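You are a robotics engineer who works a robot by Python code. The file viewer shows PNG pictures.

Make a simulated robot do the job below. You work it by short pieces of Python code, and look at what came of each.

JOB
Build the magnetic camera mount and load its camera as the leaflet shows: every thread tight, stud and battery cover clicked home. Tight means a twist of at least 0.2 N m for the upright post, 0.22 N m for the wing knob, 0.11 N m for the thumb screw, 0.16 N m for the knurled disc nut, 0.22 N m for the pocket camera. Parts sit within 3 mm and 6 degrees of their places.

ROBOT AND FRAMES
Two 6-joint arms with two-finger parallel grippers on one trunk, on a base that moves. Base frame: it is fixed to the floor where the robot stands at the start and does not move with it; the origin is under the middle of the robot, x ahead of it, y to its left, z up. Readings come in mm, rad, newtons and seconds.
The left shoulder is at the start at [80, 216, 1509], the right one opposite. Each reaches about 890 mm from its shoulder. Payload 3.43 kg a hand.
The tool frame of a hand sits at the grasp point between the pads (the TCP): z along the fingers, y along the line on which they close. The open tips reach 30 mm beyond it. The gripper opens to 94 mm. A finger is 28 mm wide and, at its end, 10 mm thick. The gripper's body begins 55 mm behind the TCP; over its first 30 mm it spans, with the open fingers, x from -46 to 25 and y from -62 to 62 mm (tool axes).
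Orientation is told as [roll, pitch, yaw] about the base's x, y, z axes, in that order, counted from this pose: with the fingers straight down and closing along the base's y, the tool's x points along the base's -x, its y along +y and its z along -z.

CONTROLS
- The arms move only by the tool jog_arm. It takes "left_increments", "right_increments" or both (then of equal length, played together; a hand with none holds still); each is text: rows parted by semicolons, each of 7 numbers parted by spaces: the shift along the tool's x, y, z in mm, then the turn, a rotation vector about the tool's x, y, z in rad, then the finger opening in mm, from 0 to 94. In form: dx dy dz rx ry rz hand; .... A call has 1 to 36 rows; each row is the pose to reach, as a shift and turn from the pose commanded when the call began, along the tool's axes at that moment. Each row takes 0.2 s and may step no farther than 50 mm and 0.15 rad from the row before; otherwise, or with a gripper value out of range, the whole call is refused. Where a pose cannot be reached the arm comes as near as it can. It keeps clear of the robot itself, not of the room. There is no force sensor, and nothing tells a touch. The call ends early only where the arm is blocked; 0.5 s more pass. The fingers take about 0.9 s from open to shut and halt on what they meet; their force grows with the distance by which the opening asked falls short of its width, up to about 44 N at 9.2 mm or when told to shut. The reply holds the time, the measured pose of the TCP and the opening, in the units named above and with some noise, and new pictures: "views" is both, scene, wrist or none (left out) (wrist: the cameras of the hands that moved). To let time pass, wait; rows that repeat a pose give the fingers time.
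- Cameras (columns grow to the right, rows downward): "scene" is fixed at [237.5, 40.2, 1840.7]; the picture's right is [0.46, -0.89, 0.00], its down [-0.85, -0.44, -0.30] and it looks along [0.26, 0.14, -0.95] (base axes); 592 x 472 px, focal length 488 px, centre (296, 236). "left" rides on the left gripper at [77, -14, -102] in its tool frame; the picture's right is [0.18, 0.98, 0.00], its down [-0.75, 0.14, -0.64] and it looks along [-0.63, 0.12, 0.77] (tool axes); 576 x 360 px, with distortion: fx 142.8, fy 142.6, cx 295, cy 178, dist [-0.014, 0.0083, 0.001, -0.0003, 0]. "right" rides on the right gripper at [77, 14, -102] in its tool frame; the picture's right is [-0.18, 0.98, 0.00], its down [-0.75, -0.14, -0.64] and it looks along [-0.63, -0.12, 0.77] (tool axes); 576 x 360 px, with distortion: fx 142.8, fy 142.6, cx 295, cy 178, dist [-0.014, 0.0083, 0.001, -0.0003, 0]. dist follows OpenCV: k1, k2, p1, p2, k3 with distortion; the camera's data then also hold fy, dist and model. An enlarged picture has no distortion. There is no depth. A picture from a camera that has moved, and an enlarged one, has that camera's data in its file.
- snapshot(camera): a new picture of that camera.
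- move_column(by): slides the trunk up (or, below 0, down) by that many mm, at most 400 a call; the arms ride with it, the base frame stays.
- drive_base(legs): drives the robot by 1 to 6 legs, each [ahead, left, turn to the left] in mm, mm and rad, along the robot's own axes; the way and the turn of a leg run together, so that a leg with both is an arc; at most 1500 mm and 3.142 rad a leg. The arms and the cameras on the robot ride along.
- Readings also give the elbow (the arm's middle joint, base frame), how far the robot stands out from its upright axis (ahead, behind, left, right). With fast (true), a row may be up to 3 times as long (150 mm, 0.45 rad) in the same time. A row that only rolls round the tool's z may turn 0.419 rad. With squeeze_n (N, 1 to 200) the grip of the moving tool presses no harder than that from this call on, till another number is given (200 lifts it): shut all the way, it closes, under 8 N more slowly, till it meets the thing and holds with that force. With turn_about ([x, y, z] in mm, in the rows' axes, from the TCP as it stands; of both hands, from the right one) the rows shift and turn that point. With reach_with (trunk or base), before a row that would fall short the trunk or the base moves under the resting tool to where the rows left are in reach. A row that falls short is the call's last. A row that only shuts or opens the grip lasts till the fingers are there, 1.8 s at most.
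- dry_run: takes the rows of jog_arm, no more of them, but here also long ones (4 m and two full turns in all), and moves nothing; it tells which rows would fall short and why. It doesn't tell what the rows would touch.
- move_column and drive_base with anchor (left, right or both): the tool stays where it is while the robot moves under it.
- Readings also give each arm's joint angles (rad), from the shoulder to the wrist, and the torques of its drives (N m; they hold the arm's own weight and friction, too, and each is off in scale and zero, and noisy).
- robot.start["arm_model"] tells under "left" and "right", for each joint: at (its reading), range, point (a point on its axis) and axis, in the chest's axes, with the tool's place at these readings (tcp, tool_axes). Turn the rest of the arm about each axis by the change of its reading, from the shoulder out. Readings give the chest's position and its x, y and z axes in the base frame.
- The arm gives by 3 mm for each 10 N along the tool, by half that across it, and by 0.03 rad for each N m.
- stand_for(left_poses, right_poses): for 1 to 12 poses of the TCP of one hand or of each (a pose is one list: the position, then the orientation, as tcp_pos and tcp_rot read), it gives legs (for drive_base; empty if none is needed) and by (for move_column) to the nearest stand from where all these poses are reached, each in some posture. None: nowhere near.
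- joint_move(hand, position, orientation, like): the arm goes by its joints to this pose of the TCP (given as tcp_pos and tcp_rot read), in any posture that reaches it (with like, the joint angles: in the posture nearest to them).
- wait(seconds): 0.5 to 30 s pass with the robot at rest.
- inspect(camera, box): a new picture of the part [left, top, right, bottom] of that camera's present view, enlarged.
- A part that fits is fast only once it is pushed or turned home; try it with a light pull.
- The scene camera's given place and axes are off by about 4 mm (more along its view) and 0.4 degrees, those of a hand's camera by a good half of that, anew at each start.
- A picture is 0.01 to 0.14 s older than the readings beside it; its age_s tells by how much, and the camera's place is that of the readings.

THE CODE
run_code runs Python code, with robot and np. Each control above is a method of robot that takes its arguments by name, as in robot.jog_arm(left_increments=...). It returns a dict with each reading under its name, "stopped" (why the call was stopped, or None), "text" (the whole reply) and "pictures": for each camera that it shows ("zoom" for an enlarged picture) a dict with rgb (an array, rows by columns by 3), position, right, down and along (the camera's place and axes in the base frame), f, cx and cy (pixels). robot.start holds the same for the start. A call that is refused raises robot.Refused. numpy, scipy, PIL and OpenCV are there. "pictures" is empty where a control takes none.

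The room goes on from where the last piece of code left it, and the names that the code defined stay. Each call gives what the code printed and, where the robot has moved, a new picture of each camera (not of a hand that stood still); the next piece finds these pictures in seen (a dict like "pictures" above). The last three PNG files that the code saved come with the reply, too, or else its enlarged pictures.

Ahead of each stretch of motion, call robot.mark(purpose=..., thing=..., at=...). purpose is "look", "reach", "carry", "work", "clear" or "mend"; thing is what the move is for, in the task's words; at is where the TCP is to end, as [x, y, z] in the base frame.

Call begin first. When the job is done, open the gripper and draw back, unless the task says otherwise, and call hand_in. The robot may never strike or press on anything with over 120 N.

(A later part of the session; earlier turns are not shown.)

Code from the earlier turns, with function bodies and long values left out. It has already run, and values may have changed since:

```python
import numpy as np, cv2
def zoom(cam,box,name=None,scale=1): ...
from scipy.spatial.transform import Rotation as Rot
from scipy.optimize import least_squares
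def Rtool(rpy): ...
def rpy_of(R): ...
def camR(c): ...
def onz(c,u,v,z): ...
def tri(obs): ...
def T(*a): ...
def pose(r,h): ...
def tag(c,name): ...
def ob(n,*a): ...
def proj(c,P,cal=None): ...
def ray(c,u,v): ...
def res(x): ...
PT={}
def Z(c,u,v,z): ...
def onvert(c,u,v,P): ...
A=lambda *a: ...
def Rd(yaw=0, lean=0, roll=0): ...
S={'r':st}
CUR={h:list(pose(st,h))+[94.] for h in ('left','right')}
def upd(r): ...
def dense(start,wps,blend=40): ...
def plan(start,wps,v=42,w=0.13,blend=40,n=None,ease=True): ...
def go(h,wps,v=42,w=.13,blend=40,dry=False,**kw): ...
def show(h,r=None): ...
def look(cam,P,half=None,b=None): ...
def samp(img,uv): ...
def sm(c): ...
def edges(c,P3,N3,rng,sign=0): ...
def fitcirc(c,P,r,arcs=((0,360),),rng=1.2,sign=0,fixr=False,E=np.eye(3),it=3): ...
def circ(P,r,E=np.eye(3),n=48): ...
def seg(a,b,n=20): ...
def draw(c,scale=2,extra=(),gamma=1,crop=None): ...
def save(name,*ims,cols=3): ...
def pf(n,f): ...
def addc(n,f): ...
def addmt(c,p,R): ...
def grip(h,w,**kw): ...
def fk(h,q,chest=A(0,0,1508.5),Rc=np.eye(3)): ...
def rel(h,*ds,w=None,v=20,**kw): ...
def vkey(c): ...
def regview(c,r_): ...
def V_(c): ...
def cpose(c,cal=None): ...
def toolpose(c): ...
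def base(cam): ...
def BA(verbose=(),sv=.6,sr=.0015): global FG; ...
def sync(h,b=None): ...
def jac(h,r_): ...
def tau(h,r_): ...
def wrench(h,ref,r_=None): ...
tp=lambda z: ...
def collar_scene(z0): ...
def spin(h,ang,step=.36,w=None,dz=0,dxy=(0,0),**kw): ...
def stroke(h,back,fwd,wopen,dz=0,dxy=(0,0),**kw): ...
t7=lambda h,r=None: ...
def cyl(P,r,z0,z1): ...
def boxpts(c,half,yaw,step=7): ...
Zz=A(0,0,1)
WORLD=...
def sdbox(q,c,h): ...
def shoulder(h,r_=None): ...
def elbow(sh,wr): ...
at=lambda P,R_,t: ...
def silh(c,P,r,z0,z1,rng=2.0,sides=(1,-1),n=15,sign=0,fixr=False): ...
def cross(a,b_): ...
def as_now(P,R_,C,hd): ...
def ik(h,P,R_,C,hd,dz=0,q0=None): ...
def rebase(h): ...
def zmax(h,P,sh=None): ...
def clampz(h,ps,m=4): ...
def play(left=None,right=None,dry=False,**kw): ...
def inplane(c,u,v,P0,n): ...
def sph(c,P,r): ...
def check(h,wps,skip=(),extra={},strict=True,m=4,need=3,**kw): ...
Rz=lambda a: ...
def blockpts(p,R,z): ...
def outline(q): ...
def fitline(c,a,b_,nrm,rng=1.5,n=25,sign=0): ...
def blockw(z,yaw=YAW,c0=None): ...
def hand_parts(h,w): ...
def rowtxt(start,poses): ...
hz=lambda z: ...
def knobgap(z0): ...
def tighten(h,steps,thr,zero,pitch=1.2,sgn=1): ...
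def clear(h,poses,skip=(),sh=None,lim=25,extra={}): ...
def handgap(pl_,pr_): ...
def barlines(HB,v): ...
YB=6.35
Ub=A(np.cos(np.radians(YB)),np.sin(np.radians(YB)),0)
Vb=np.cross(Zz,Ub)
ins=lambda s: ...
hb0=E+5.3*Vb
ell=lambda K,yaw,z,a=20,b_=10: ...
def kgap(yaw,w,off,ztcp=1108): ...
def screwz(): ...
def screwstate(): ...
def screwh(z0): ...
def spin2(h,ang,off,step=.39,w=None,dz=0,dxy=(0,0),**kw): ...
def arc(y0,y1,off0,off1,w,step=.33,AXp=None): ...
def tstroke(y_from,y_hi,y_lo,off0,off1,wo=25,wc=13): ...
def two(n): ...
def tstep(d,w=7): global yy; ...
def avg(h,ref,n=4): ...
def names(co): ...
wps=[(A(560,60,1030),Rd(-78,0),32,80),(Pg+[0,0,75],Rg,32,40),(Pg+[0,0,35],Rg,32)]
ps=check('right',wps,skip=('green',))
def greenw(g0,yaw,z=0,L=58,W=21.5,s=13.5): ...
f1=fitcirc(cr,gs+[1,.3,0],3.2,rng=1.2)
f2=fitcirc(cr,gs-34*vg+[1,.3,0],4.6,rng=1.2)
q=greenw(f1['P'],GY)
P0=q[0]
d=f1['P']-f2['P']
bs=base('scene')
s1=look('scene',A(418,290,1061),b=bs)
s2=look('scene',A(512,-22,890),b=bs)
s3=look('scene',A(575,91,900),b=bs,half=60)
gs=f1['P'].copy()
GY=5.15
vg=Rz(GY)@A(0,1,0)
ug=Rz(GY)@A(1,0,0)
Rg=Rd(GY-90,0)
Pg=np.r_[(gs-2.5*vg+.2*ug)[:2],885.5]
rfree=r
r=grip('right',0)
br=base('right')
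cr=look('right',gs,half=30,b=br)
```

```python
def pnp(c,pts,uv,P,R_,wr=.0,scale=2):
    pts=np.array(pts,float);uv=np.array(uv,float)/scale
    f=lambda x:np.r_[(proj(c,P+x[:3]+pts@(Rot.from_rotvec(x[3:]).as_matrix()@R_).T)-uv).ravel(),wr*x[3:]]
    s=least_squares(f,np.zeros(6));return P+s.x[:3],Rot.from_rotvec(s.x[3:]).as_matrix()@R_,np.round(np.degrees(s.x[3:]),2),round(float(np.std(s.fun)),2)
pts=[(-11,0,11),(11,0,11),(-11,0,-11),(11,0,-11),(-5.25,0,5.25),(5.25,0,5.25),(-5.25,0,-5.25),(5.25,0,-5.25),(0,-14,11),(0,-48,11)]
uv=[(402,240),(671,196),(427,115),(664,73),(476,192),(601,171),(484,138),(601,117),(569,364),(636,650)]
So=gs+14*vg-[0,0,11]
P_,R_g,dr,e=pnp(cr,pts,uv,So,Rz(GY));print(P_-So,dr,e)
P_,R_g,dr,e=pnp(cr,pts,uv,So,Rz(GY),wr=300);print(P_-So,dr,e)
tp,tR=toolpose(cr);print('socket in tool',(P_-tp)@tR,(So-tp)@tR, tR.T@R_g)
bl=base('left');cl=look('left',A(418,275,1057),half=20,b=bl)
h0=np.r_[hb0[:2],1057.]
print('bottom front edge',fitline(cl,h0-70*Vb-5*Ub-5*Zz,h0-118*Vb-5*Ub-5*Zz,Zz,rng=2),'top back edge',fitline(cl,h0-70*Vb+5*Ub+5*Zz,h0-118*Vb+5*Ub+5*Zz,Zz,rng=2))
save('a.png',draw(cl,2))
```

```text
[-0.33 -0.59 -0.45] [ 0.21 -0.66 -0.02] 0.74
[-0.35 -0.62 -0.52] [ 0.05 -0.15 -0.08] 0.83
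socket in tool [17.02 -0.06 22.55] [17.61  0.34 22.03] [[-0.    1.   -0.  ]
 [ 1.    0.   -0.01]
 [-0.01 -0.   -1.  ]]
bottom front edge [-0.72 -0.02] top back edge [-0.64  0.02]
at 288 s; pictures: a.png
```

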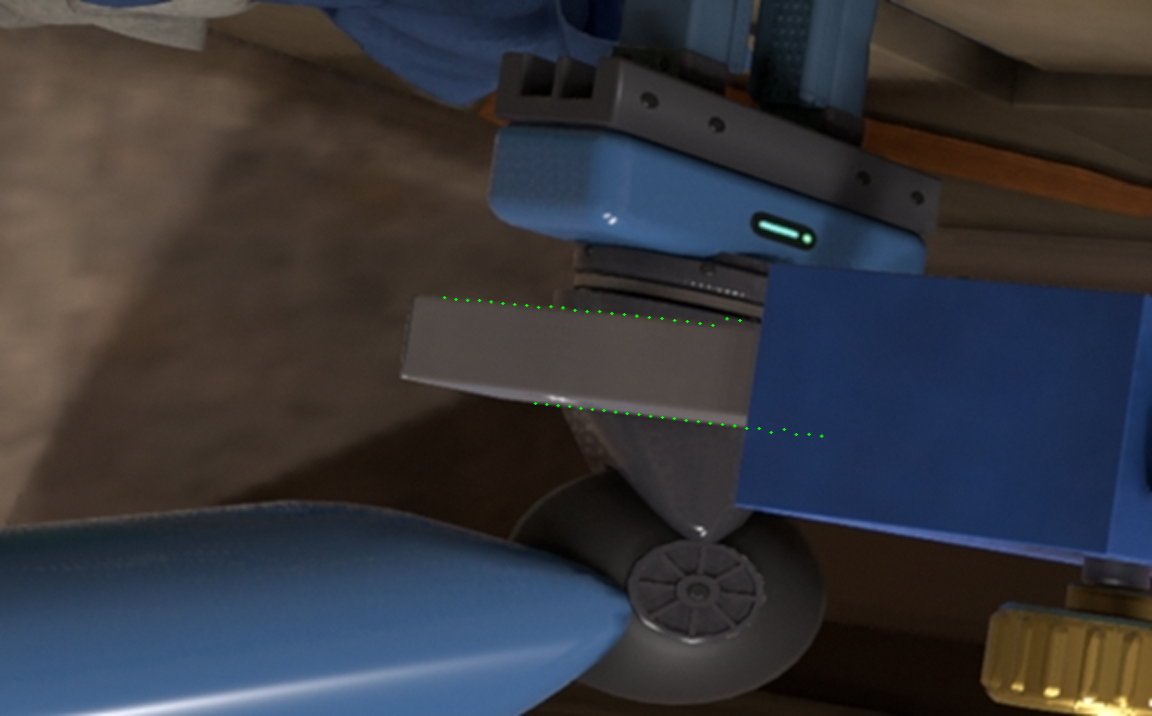

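```python
WORLD.pop('green',None)
SG=A(17.2,0.1,22.4);Rk=Rd(YB-90,0);h0=np.r_[hb0[:2],1056.5]+.15*Ub
Pk=at(h0-131*Vb,Rk,SG);print(Pk)
robot.mark(purpose='carry',thing='green block',at=list(np.round(at(h0-87.8*Vb,Rk,SG),1)))
p,R,w=CUR['right']
wps=[(p+[0,0,70],R,0,40),(A(560,60,1040),Rk,0,90),(Pk-45*Vb,Rk,0,35),(Pk,Rk,0)]
ps=check('right',wps,extra={'green':[(SG-A(29,0,0),A(29,11,11))]},skip=('card','cardholder'),need=2)
r=play(right=ps);show('right');rfree=r
br=base('right');cr=look('right',h0-126*Vb,half=22,b=br)
bl=base('left');cl=look('left',h0-126*Vb,half=20,b=bl)
tp,tR=toolpose(cr);So=tp+tR@SG
sq=lambda P,a:outline([P+a*(Ub*i+Zz*j) for i,j in ((1,1),(1,-1),(-1,-1),(-1,1))])
save('a.png',draw(cr,1.6,sq(So,11)+sq(So,5.25)+barlines(h0,Vb)),draw(cl,1.6,sq(So,11)+barlines(h0,Vb)),cols=2)
```

```text
[ 423.49  231.34 1078.9 ]
clearance (65 rows): {('bar', 'finger'): (8.2, 64), ('bar', 'green'): (5.0, 64)}
every row is in reach
right t 291.1 pos [ 423.3  230.6 1078.6] err [-0.19 -0.74 -0.3 ] rot err deg [-0.11 -0.07 -0.23] w 21.2 
  q [-0.656, 0.703, 0.0, 1.075, -0.002, -1.78, 2.728] tau [1.01, 22.83, 0.11, 4.91, 0.15, 0.22, -0.22] chest z 1507.9
at 291 s; pictures: scene, right, a.png
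```

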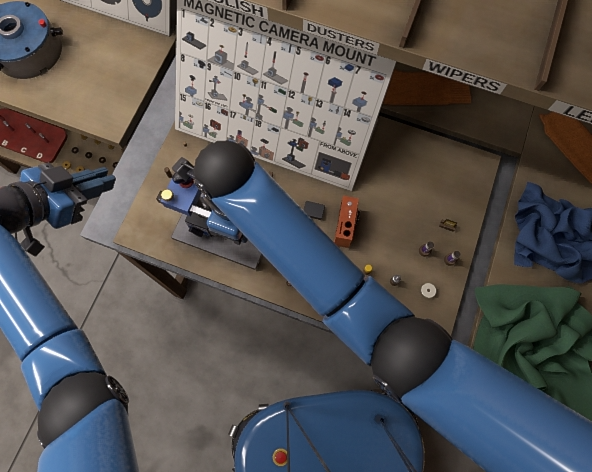

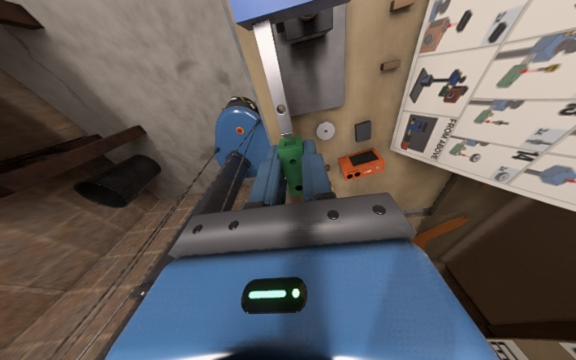

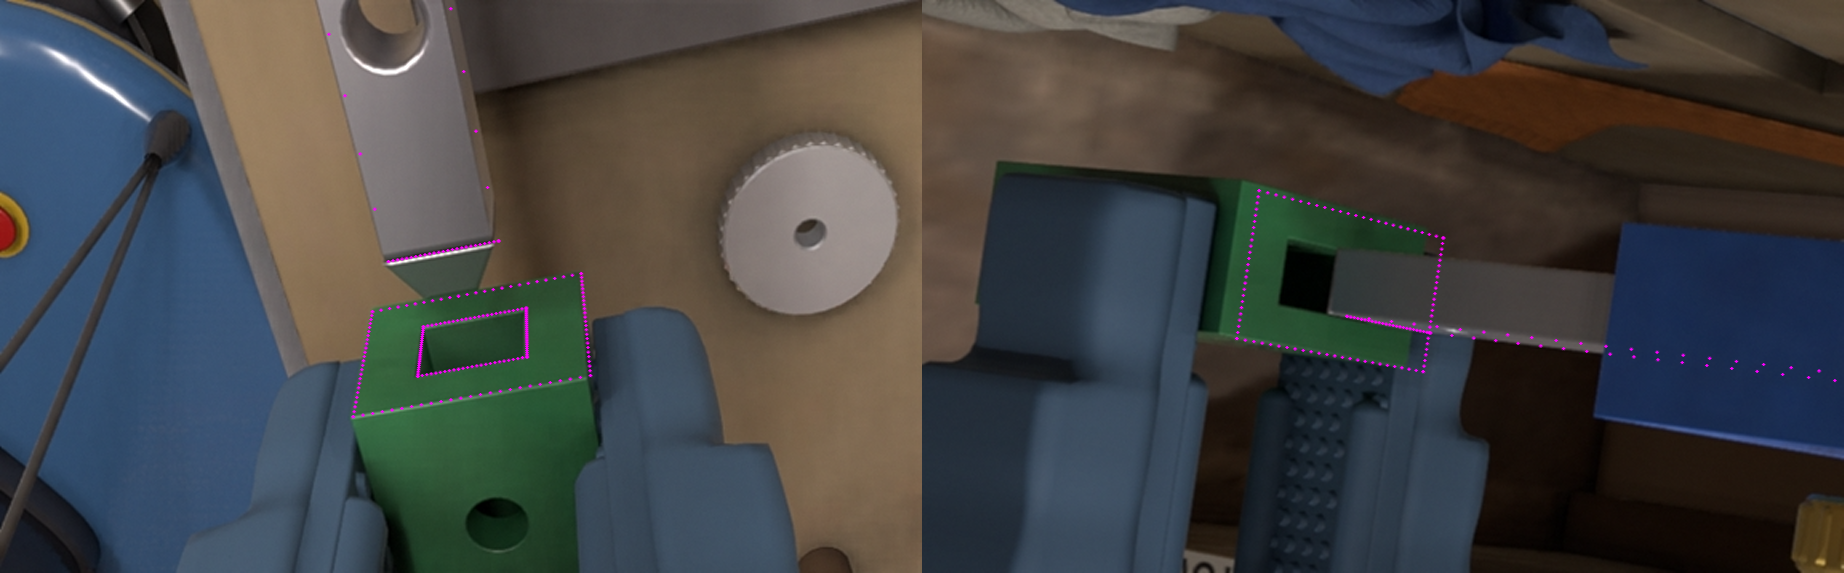

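```python
cl['ov']=[];cr['ov']=[]
sh_=-1.8*Ub
gb=fitline(cl,So+sh_-9*Ub-11*Zz,So+sh_+8*Ub-11*Zz,Zz,rng=2);gt=fitline(cl,So+sh_-9*Ub+11*Zz,So+sh_+6*Ub+11*Zz,Zz,rng=2)
bb=fitline(cl,h0+sh_-70*Vb-5*Ub-5*Zz,h0+sh_-95*Vb-5*Ub-5*Zz,Zz,rng=2);bt=fitline(cl,h0+sh_-90*Vb+5*Ub+5*Zz,h0+sh_-115*Vb+5*Ub+5*Zz,Zz,rng=2)
print(gb,gt,bb,bt,'green z',So[2]+(gb[0]+gt[0])/2,'bar z',h0[2]+(bb[0]+bt[0])/2)
e=[fitline(cr,h0+5*Zz-106*Vb+s*5*Ub,h0+5*Zz-119*Vb+s*5*Ub,Ub,rng=1.) for s in (1,-1)];print(e)
print('socket rel. bar model: u',(So-h0)@Ub,'v',(So-h0)@Vb,'z',So[2]-h0[2])
f=fitcirc(cr,h0+5*Zz-101.8*Vb,3.5,arcs=((150,390),),rng=1);print((f['P']-h0)@Vb,(f['P']-h0)@Ub,f['r'])
save('a.png',draw(cr,1.6),draw(cl,1.6),cols=2)
```

```text
[-0.89 -0.02] [0.32 0.05] [0.23 0.02] [ 0.21 -0.06] green z 1055.9762232150727 bar z 1056.72
[array([ 0.41, -0.06]), array([-0.26, -0.02])]
socket rel. bar model: u 0.17194433308345153 v -131.93262706338882 z -0.23877678492726773
-101.26643799724661 -0.4128579177974462 3.49
at 291 s; pictures: a.png
```

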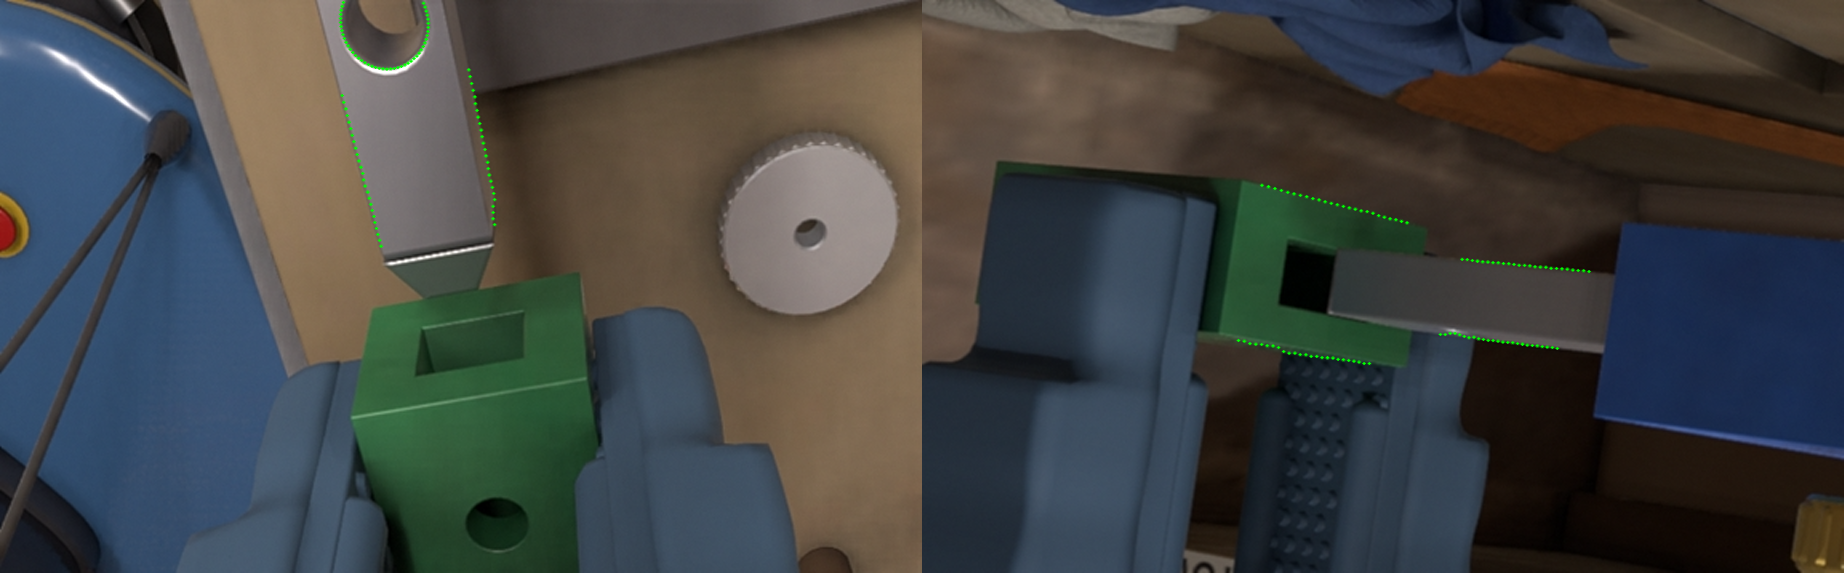

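```python
cor=-.35*Ub+.6*Zz
r=rel('right',cor+3*Vb,cor+22*Vb,v=4);show('right');print(wrench('right',rfree))
br=base('right');cr=look('right',h0-108*Vb,half=22,b=br)
bl=base('left');cl=look('left',h0-108*Vb,half=20,b=bl)
tp,tR=toolpose(cr);So=tp+tR@SG;print((So-h0)@Vb)
save('a.png',draw(cr,1.6,sq(So,11)),draw(cl,1.6),cols=2)
```

```text
right t 292.8 pos [ 421.   252.4 1078.6] err [ 0.29 -0.77 -0.9 ] rot err deg [-0.22 -0.08 -0.23] w 21.2 
  q [-0.672, 0.782, 0.0, 0.932, -0.002, -1.716, 2.744] tau [-0.09, 25.8, 0.26, 5.27, 0.0, 0.5, -0.12] chest z 1508.0
[ 0.19  7.44  1.35 -1.29 -0.17 -0.1 ]
-109.78157299697955
at 293 s; pictures: scene, right, a.png
```

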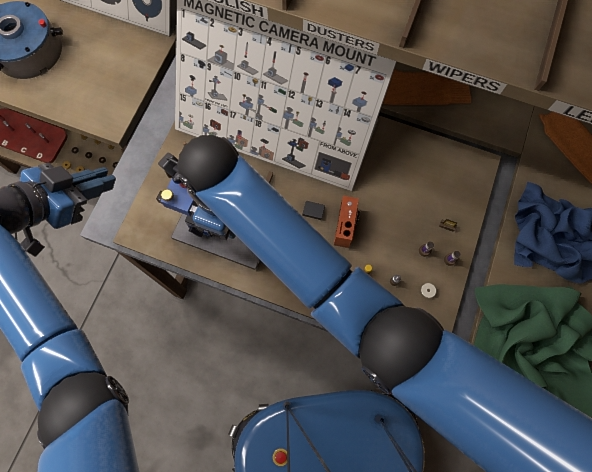

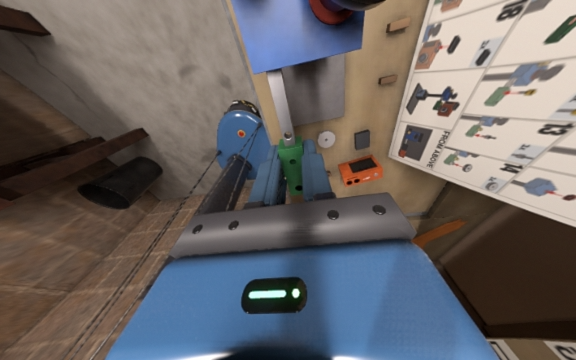

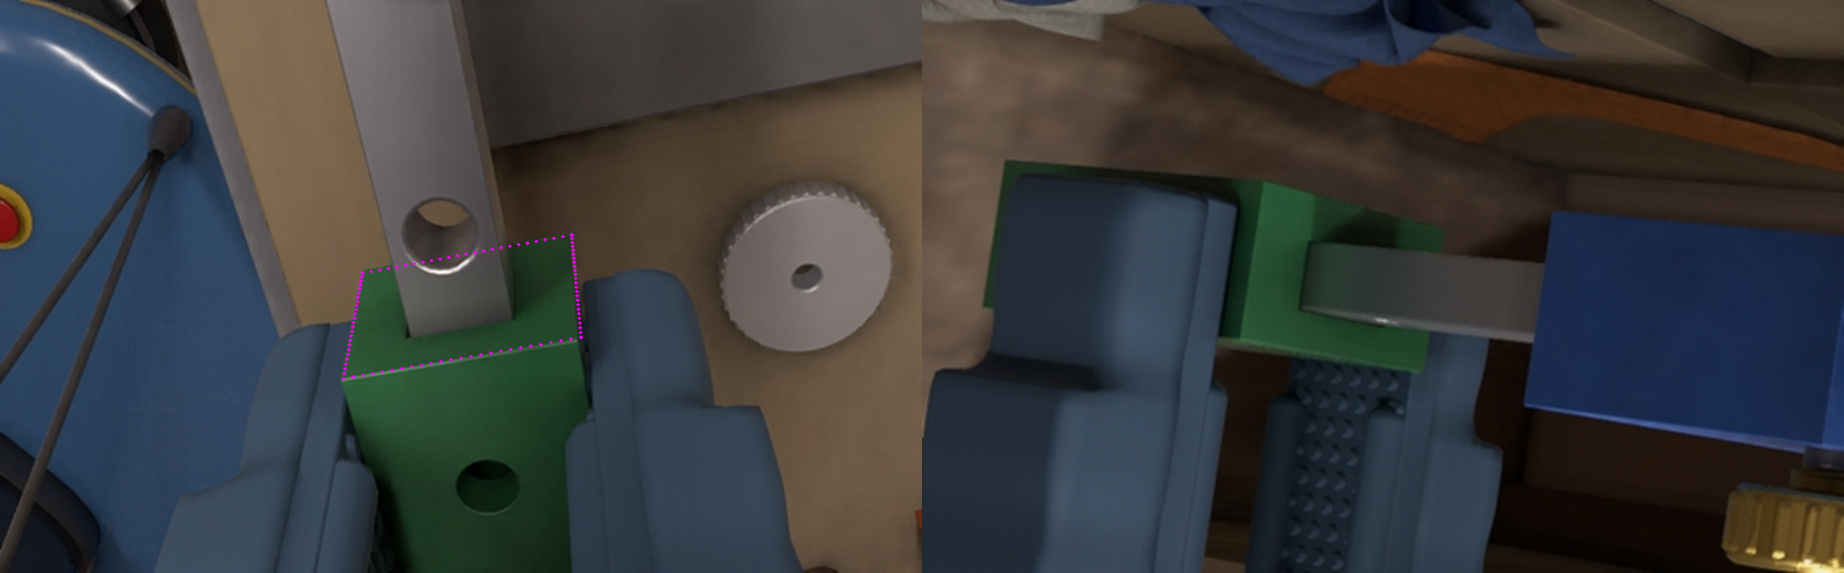

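```python
rmid=S['r']
r=rel('right',22.3*Vb,v=4);show('right');print(wrench('right',rfree),wrench('right',rmid))
br=base('right');tp,tR=toolpose(br);So=tp+tR@SG;print((So-h0)@Vb)
cr=look('right',So-12*Vb+11*Zz,half=10,b=br)
save('a.png',draw(cr,2,sq(So,11)+[circ(h0+5*Zz-101.3*Vb-.3*Ub,3.5)],gamma=.7))
```

```text
right t 294.4 pos [ 418.6  274.9 1078.5] err [ 0.36 -0.43 -1.  ] rot err deg [-0.17 -0.02 -0.12] w 21.2 
  q [-0.684, 0.88, 0.0, 0.742, -0.002, -1.623, 2.756] tau [0.38, 28.24, 0.19, 5.36, -0.16, 0.58, -0.07] chest z 1508.0
[ 2.63 13.63  1.96 -2.53  0.16 -0.15] [ 2.41  5.99  0.89 -1.2   0.32 -0.05]
-87.29910761934362
at 294 s; pictures: scene, right, a.png
```

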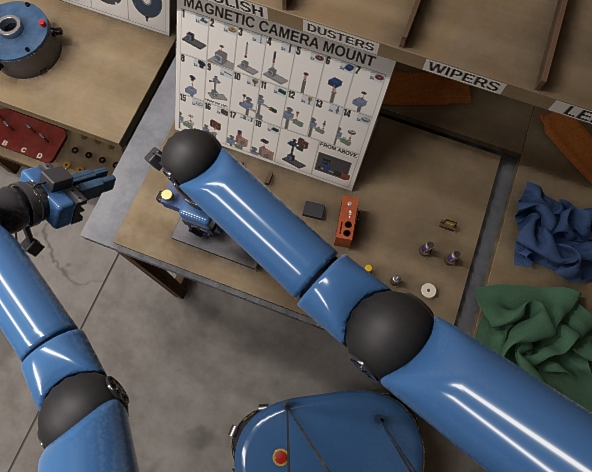

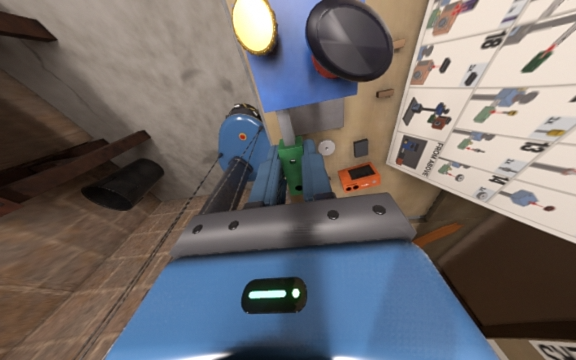

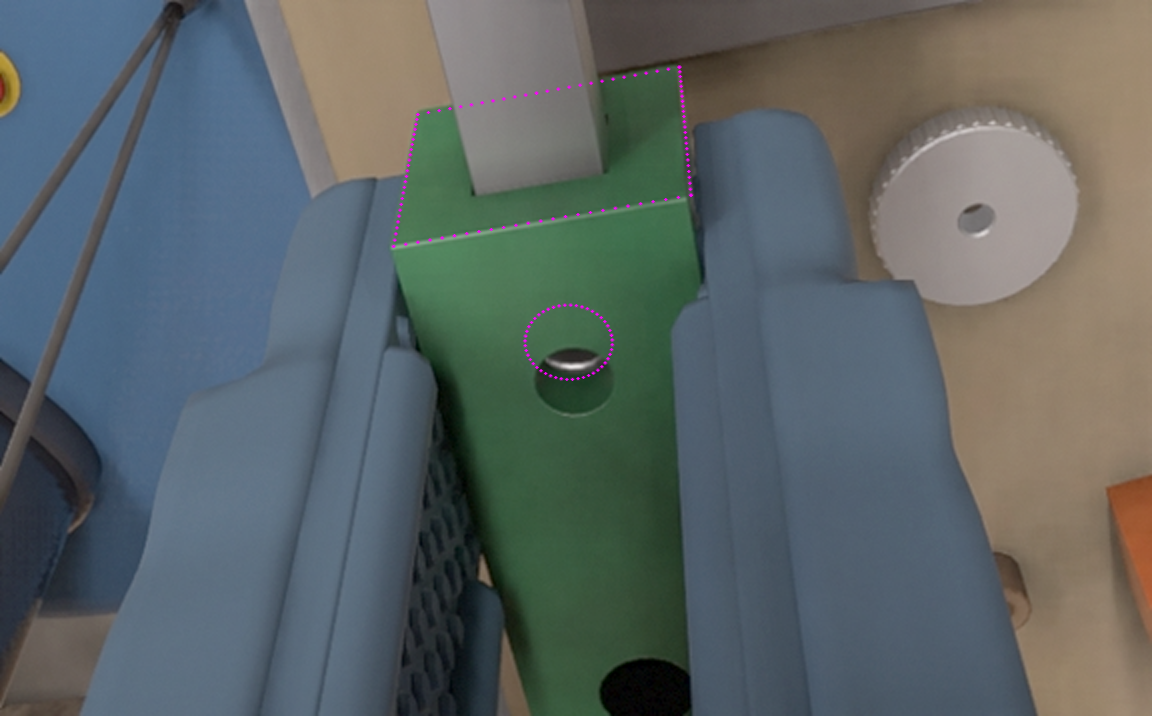

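```python
rmid=S['r'];im0=draw(cr,4,gamma=.6,crop=(So-14*Vb+11*Zz,150))
r=rel('right',2.2*Vb,v=3);show('right');print(wrench('right',rmid))
br=base('right');tp,tR=toolpose(br);So=tp+tR@SG;print((So-h0)@Vb)
cr=look('right',So-12*Vb+11*Zz,half=10,b=br)
save('a.png',im0,draw(cr,4,gamma=.6,crop=(So-14*Vb+11*Zz,150)),draw(cr,1,sq(So,11),gamma=.7))
```

```text
right t 294.9 pos [ 418.7  275.7 1079.3] err [ 0.7  -1.82 -0.2 ] rot err deg [-0.17 -0.02 -0.23] w 21.2 
  q [-0.686, 0.89, 0.0, 0.721, -0.002, -1.616, 2.759] tau [-0.89, 27.9, 0.04, 5.69, 0.23, 0.85, -0.15] chest z 1507.6
[-2.18 -0.7  -0.27  0.51 -0.15  0.08]
-86.47390415122669
at 295 s; pictures: scene, a.png
```

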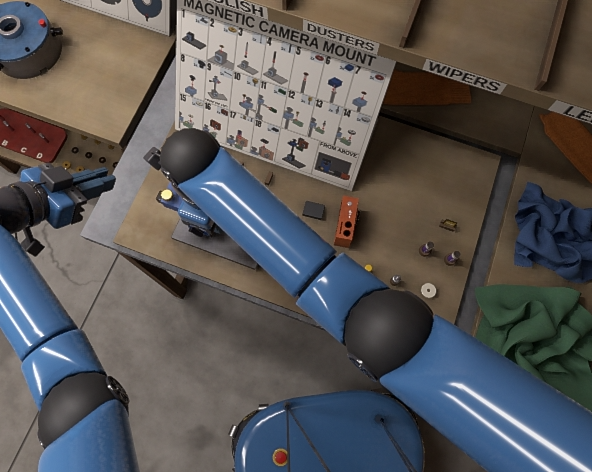

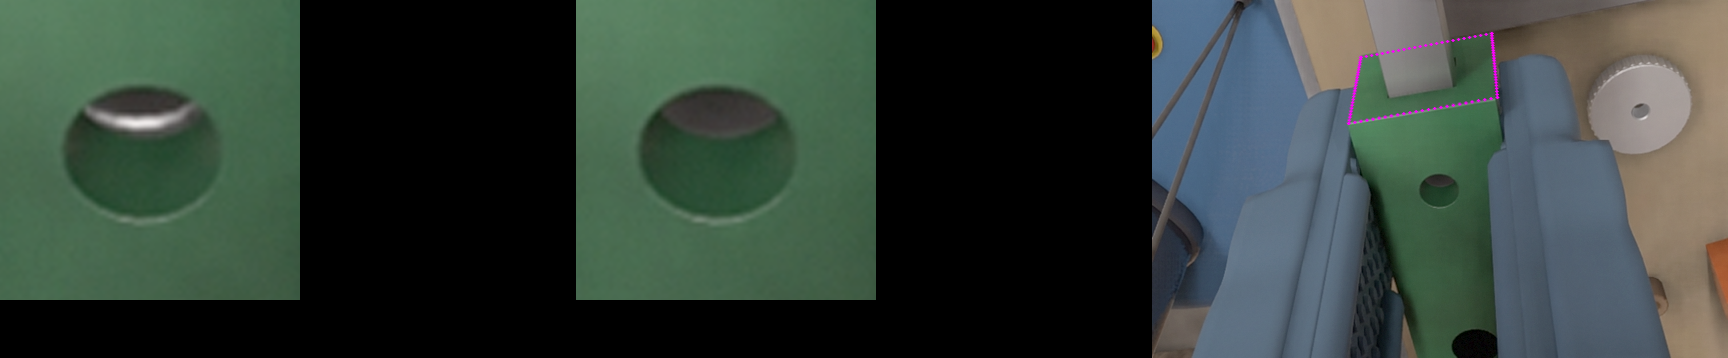

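```python
fp=fitcirc(s2,Z(s2,412,420,884),7,rng=1.5);pf('pin',fp);PT['pin']=fp['P']
p,R,w=CUR['right']
robot.mark(purpose='clear',thing='green block',at=list(np.round(p+[0,0,35],1)))
grip('right',32)
WORLD['greenon']=boxpts(h0-(86.5+29)*Vb,A(11,29,11),YB,step=5)
Rp=Rd(0,0);Pp=np.r_[PT['pin'][:2],884+24.]
wps=[(p+[0,0,38],R,32,20),(A(440,180,1112),Rd(-60,0),32,60),(Pp+[0,0,90],Rp,30,50),(Pp+[0,0,22],Rp,30)]
ps=check('right',wps,skip=('pin','bar'))
robot.mark(purpose='reach',thing='yellow pin',at=list(np.round(Pp,1)))
r=play(right=ps);show('right')
br=base('right');cr=look('right',PT['pin']-[0,0,10],half=20,b=br)
bs=base('scene');s1=look('scene',A(420,262,1067),b=bs)
save('a.png',draw(cr,2,[circ(PT['pin'],fp['r'])]),draw(s1,1.5),cols=2)
```

```text
pin [508.8    7.59 884.  ] r 6.79 mad 0.054
clearance (58 rows): {('greenon', 'finger'): (4.6, 1)}
every row is in reach
right t 299.4 pos [508.    7.1 930. ] err [-0.8  -0.49  0.  ] rot err deg [0.06 0.34 0.06] w 30.3 
  q [-0.291, 0.182, 0.0, 1.433, 0.005, -1.616, 0.899] tau [0.41, 12.88, 0.09, 5.17, -0.07, 0.17, -0.07] chest z 1507.6
at 299 s; pictures: scene, right
```

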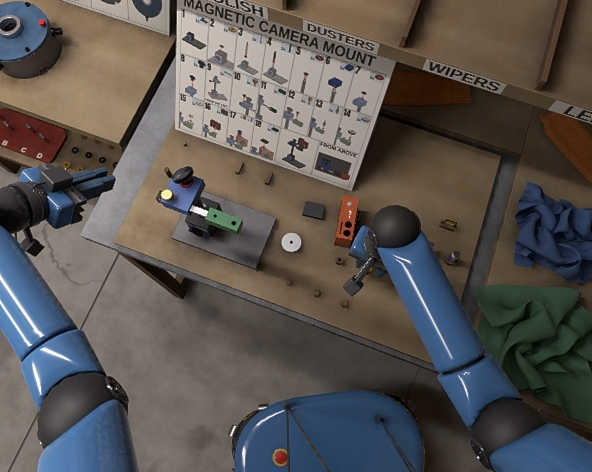

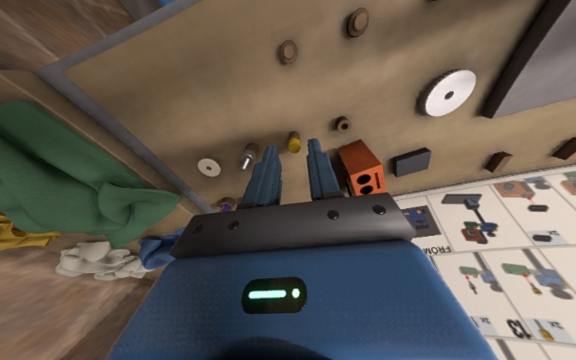

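```python
save('b.png',draw(cr,1.5,[circ(PT['pin'],fp['r'])]),draw(s1,1.5),cols=2)
```

```text
at 299 s; pictures: b.png
```

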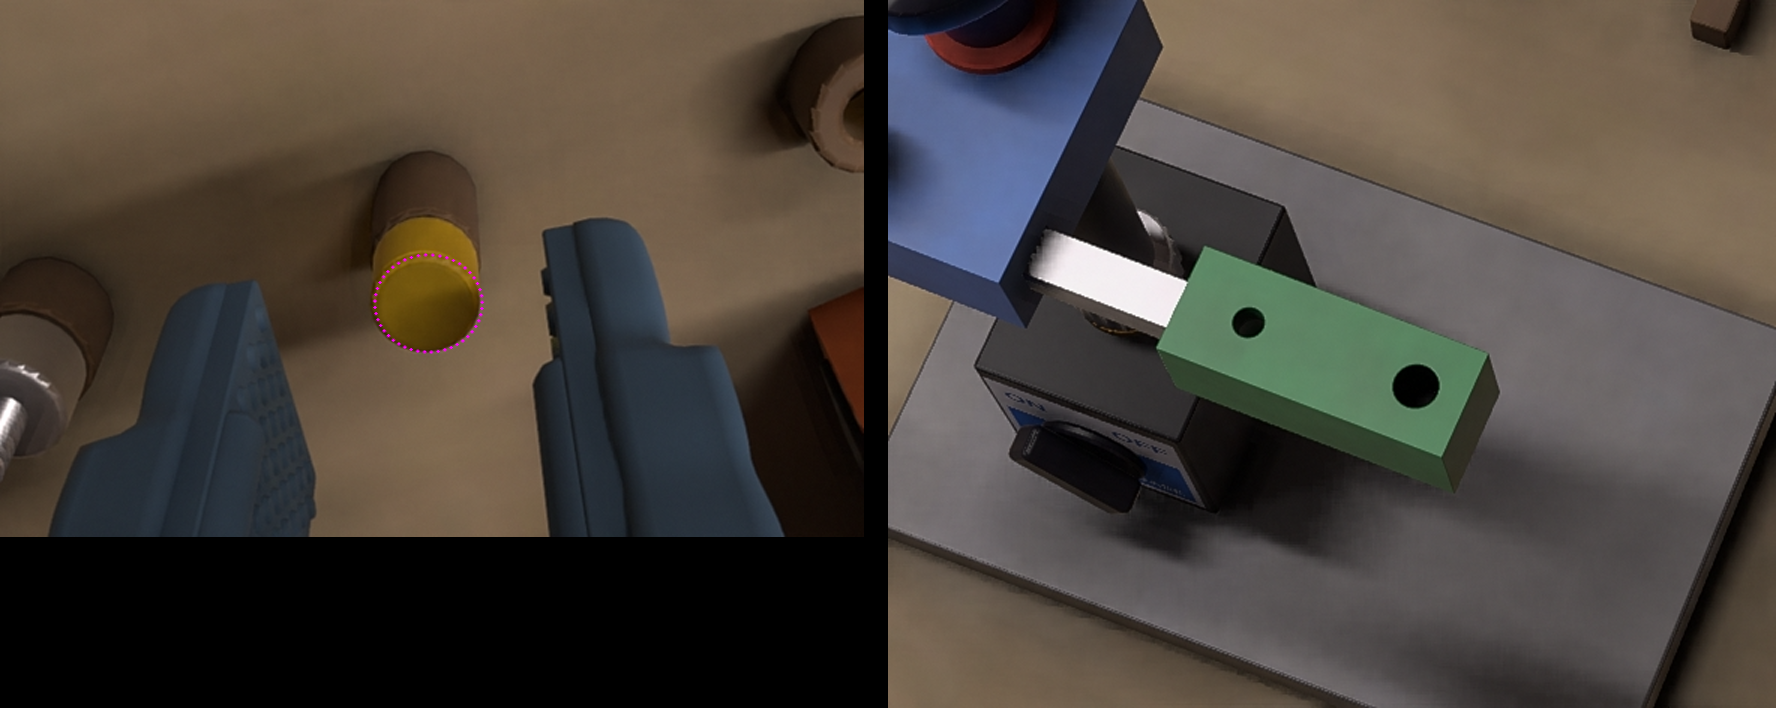

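```python
k=2/1.5
fb=fitcirc(cr,A(508.8,7.5,851.5),7.5,arcs=((115,245),),rng=1.5);pf('holder base',fb)
sl=silh(cr,PT['pin'],7,876,882,rng=1.2);print(sl)
nearp=np.r_[fb['P'][:2],0]+A(-7,0,0)
print('head bottom',onvert(cr,428*k,217*k,nearp),'head top',onvert(cr,428*k,252*k,nearp))
g1=fitcirc(s1,Z(s1,(1248-888)*k,322*k,1067),3,rng=1.2);g2=fitcirc(s1,Z(s1,(1416-888)*k,386*k,1067),4.3,rng=1.2);pf('small',g1);pf('big',g2)
print((g1['P']-h0)@Vb,(g1['P']-h0)@Ub,(g2['P']-h0)@Vb,(g2['P']-h0)@Ub)
cst=look('right',PT['stud']-[0,0,22],half=30,b=br)
cl=look('left',A(420,262,1062),half=20)
save('c.png',draw(cr,1.5),draw(cst,1.5),draw(cl,1.5,outline(greenw(g1['P'],YB,W=22,s=14))),cols=2)
```

```text
holder base [508.96   7.18 851.5 ] r 7.46 mad 0.028
{'n': array([0.19, 0.98]), 'd': np.float64(101.29743776487447), 'off': -0.44, 'r': 6.78}
head bottom [502.25   8.73 872.63] head top [502.25   8.74 882.9 ]
small [ 418.12  278.84 1067.  ] r 2.97 mad 0.02
big [ 421.71  244.92 1067.  ] r 4.24 mad 0.018
-100.39432668998784 -0.18510671781448143 -134.50692485167923 -0.3663730066587728
at 299 s; pictures: c.png
```

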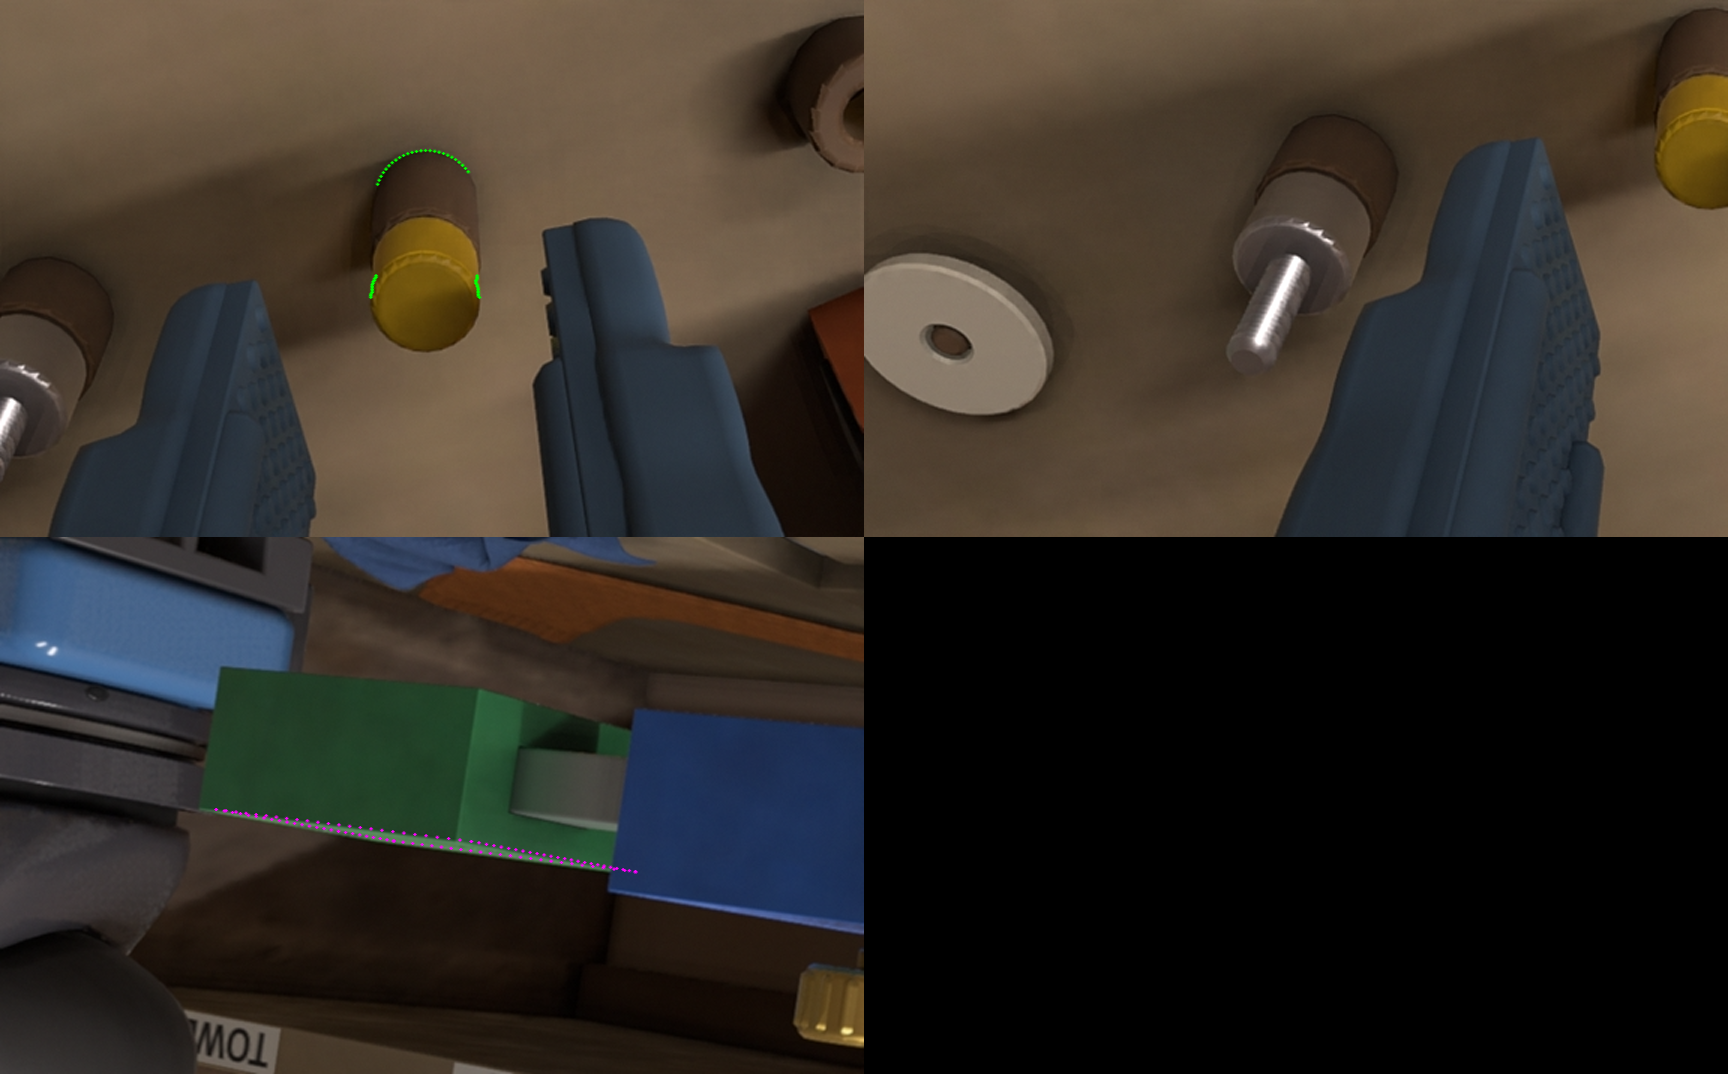

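```python
Pp=A(509.3,7.3,905.)
r=go('right',[(Pp+[0,0,12],Rp,24,5),(Pp,Rp,24)],v=16);rfree=r
r=grip('right',0);show('right');print(wrench('right',rfree))
br=base('right');cr=look('right',PT['pin']-[0,0,8],half=12,b=br);tp,tR=toolpose(cr)
ft=fitcirc(cr,A(508.9,7.2,884),6.6,arcs=((-50,50),),rng=1.2,fixr=True);fb2=fitcirc(cr,A(508.9,7.2,872.6),6.8,arcs=((130,230),),rng=1.2,fixr=True)
print((ft['P']-tp)@tR,(fb2['P']-tp)@tR)
save('d.png',draw(cr,2))
```

```text
right t 301.3 pos [509.5   6.1 906.2] err [ 0.2 -1.2  1.2] rot err deg [ 0.4  -0.23  0.12] w 11.9 
  q [-0.29, 0.185, 0.0, 1.353, 0.003, -1.529, 0.897] tau [1.09, 12.24, 0.38, 4.69, -0.3, 0.02, -0.14] chest z 1507.6
[ 0.26 -2.42 -0.43  0.11 -0.13 -0.02]
[-0.42 -0.38 21.66] [-0.52 -0.13 33.06]
at 301 s; pictures: scene, right, d.png
```

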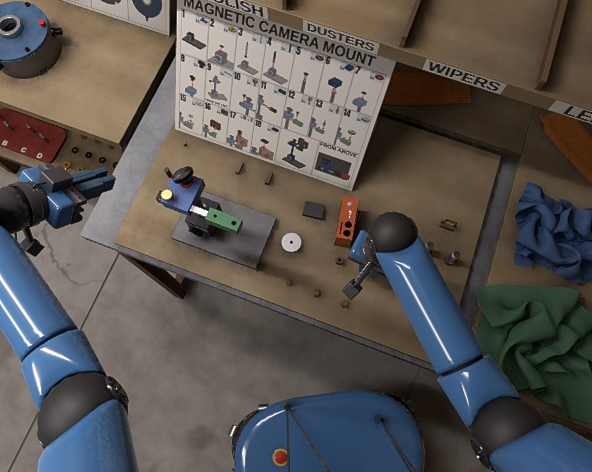

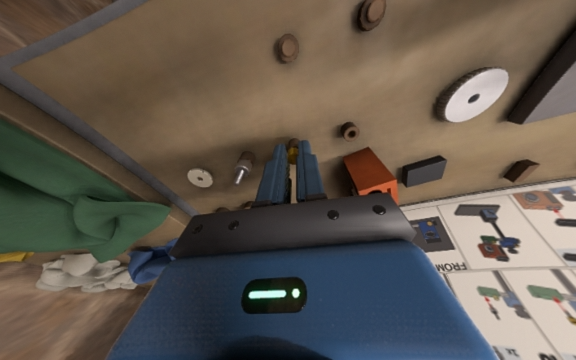

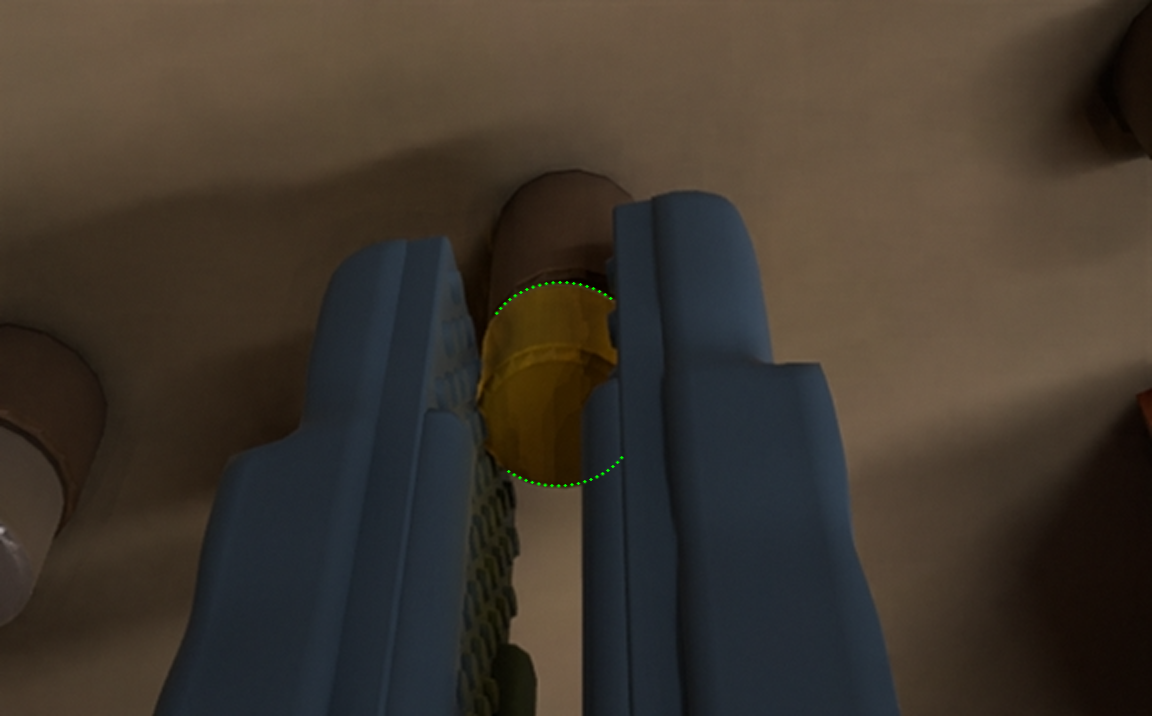

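```python
WORLD.pop('pin',None)
HS=np.r_[g1['P'][:2],1067.4];HBg=np.r_[g2['P'][:2],1067.4]
Rk=Rd(15,0);PINT=A(-.5,0,54);Pk=at(HS+[0,0,4],Rk,PINT)
robot.mark(purpose='carry',thing='yellow pin',at=list(np.round(Pk-[0,0,25],1)))
p,R,w=CUR['right']
wps=[(p+[0,0,60],R,0,30),(A(470,130,1075),Rk,0,60),(Pk+[8,-45,14],Rk,0,30),(Pk+[0,0,8],Rk,0,6),(Pk,Rk,0)]
ps=check('right',wps,extra={'pin':[(A(0,0,42),A(3,3,12))]},skip=('bar',),need=2)
r=play(right=ps);show('right');rfree=r
br=base('right');cr=look('right',HS+[0,0,10],half=12,b=br)
bl=base('left');cl=look('left',HS+[0,0,8],half=20,b=bl)
tp,tR=toolpose(cr)
save('a.png',draw(cr,1.6,[circ(HS,3),seg(tp+tR@A(-.5,0,33),tp+tR@PINT)]),draw(cl,1.6,outline(greenw(HS,YB,W=22,s=14))+[seg(tp+tR@A(-.5,0,33),tp+tR@PINT)]),cols=2)
```

```text
clearance (53 rows): {('greenon', 'pin'): (3.9, 52)}
every row is in reach
right t 304.2 pos [ 416.5  276.6 1126.7] err [-1.14 -2.11  1.3 ] rot err deg [-0.01  0.06 -0.27] w 11.9 
  q [-0.686, 0.883, 0.0, 0.881, 0.0, -1.763, 1.04] tau [1.02, 25.5, 0.17, 4.61, 0.06, 0.34, -0.27] chest z 1508.4
at 304 s; pictures: scene, right, a.png
```

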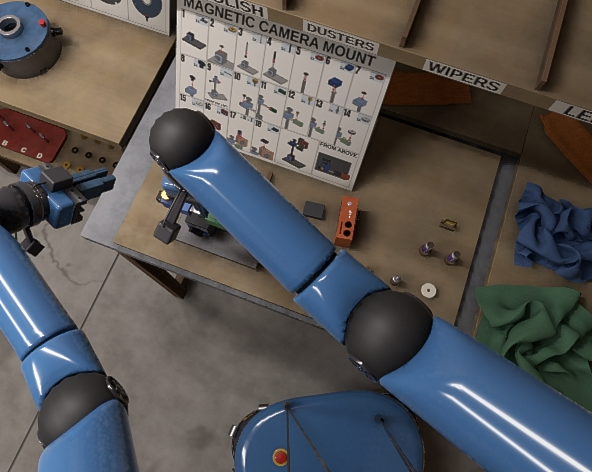

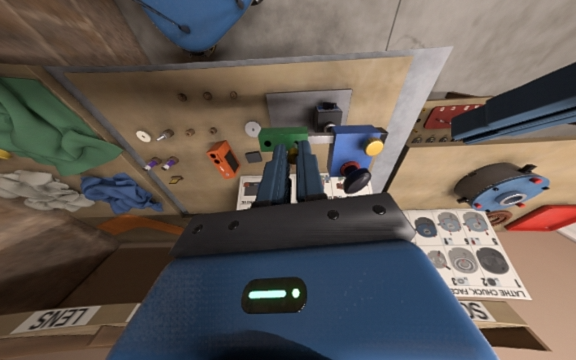

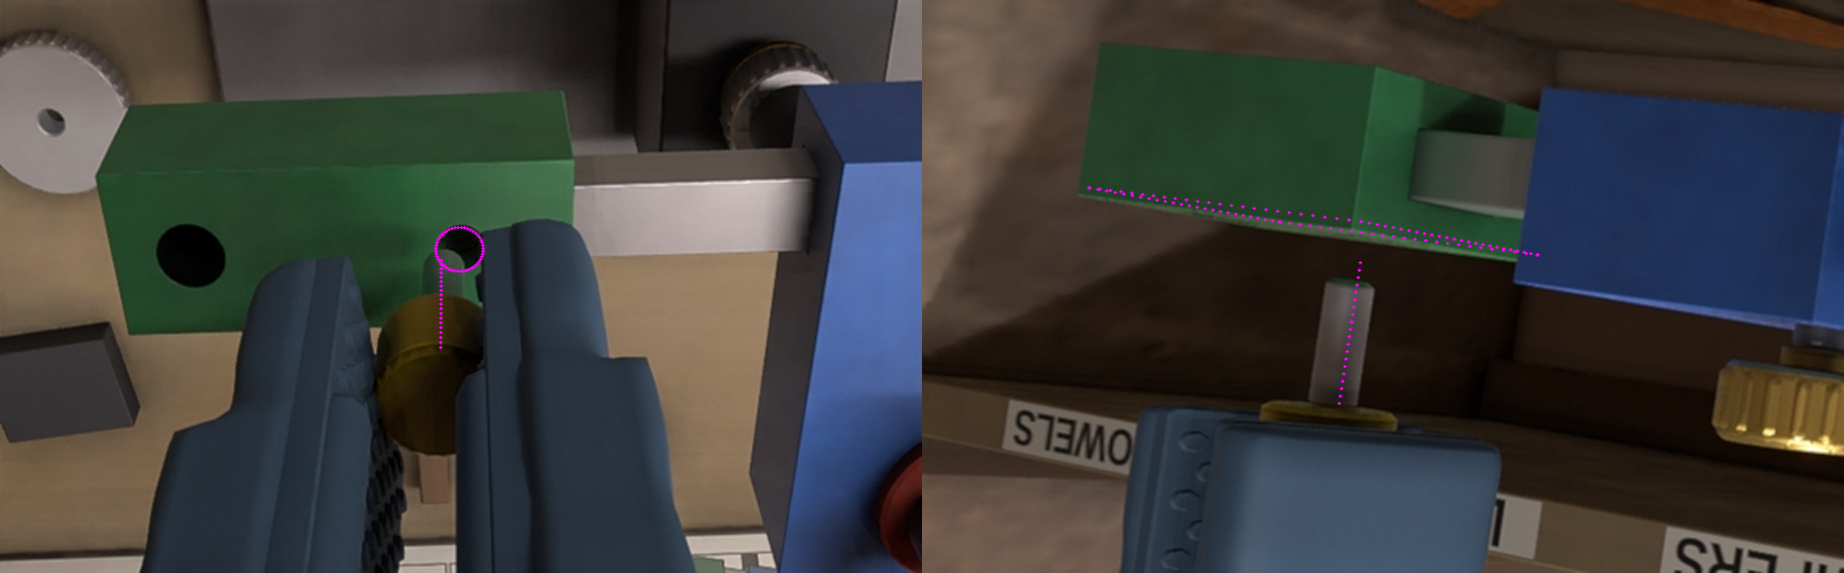

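```python
def greg(cl,edges_=(3,2),zs=(-19,-3)):
    # offset of the left view: sideways (along n) and in z, from the green block's edges
    o,_=cpose(cl);q=greenw(HS,YB,W=22,s=14);d=(HS-o)*[1,1,0];d/=np.linalg.norm(d);n=A(-d[1],d[0],0)
    e=[fitline(cl,q[i]+zs[0]*Zz,q[i]+zs[1]*Zz,n,rng=3,n=14)[0] for i in edges_];m=np.mean(e)
    dz=fitline(cl,q[3]+m*n-22*Zz-4*Vb,q[2]+m*n-22*Zz+4*Vb,Zz,rng=2)
    print('left view reg: side',e,'z',dz);return m*n+dz[0]*Zz,n
def hole_r(cr,P,r,arcs=((0,360),)):
    f=fitcirc(cr,P,r,arcs=arcs,rng=1.3,fixr=True);return f['P']-P
cl['ov']=[];cr['ov']=[]
dl,nl=greg(cl)
dr=hole_r(cr,HBg,4.27);print('right view reg',dr,hole_r(cr,HS,3,((120,260),)))
tipg=tp+tR@A(-.5,0,50)
a1=silh(cl,tipg+dl,2.7,1077,1082,rng=2.5);a2=silh(cl,tipg+dl,2.7,1087,1092,rng=2.5);print(a1,a2)
b1=silh(cr,tipg,2.7,1076,1081,rng=1.2);print(b1)
a1['d']-=a1['n']@dl[:2];b1['d']-=b1['n']@dr[:2]
X=cross(a1,b1);print('tip',X,'hole - tip',HS[:2]-X)
print('tip z',onvert(cl,(1349-922)/.8,279/.8,np.r_[X,0]+dl)[2]-dl[2],'head bottom',onvert(cl,(1335-922)/.8,403/.8,np.r_[X,0]+dl)[2]-dl[2])
save('b.png',draw(cr,1.6),draw(cl,1.6),cols=2)
```

```text
left view reg: side [np.float64(-0.87), np.float64(-1.0)] z [ 0.55 -0.02]
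right view reg [-0.25  0.01  0.  ] [-0.24  0.15  0.  ]
{'n': array([0.81, 0.58]), 'd': np.float64(499.44558586296887), 'off': 0.27, 'r': 2.56} {'n': array([0.81, 0.58]), 'd': np.float64(499.43399430807193), 'off': 0.25, 'r': 2.56}
{'n': array([-0.06,  1.  ]), 'd': np.float64(251.60370591195752), 'off': 0.15, 'r': 2.41}
tip [417.34 276.64] hole - tip [0.78 2.2 ]
tip z 1074.756252485711 head bottom 1093.134466291017
at 304 s; pictures: b.png
```

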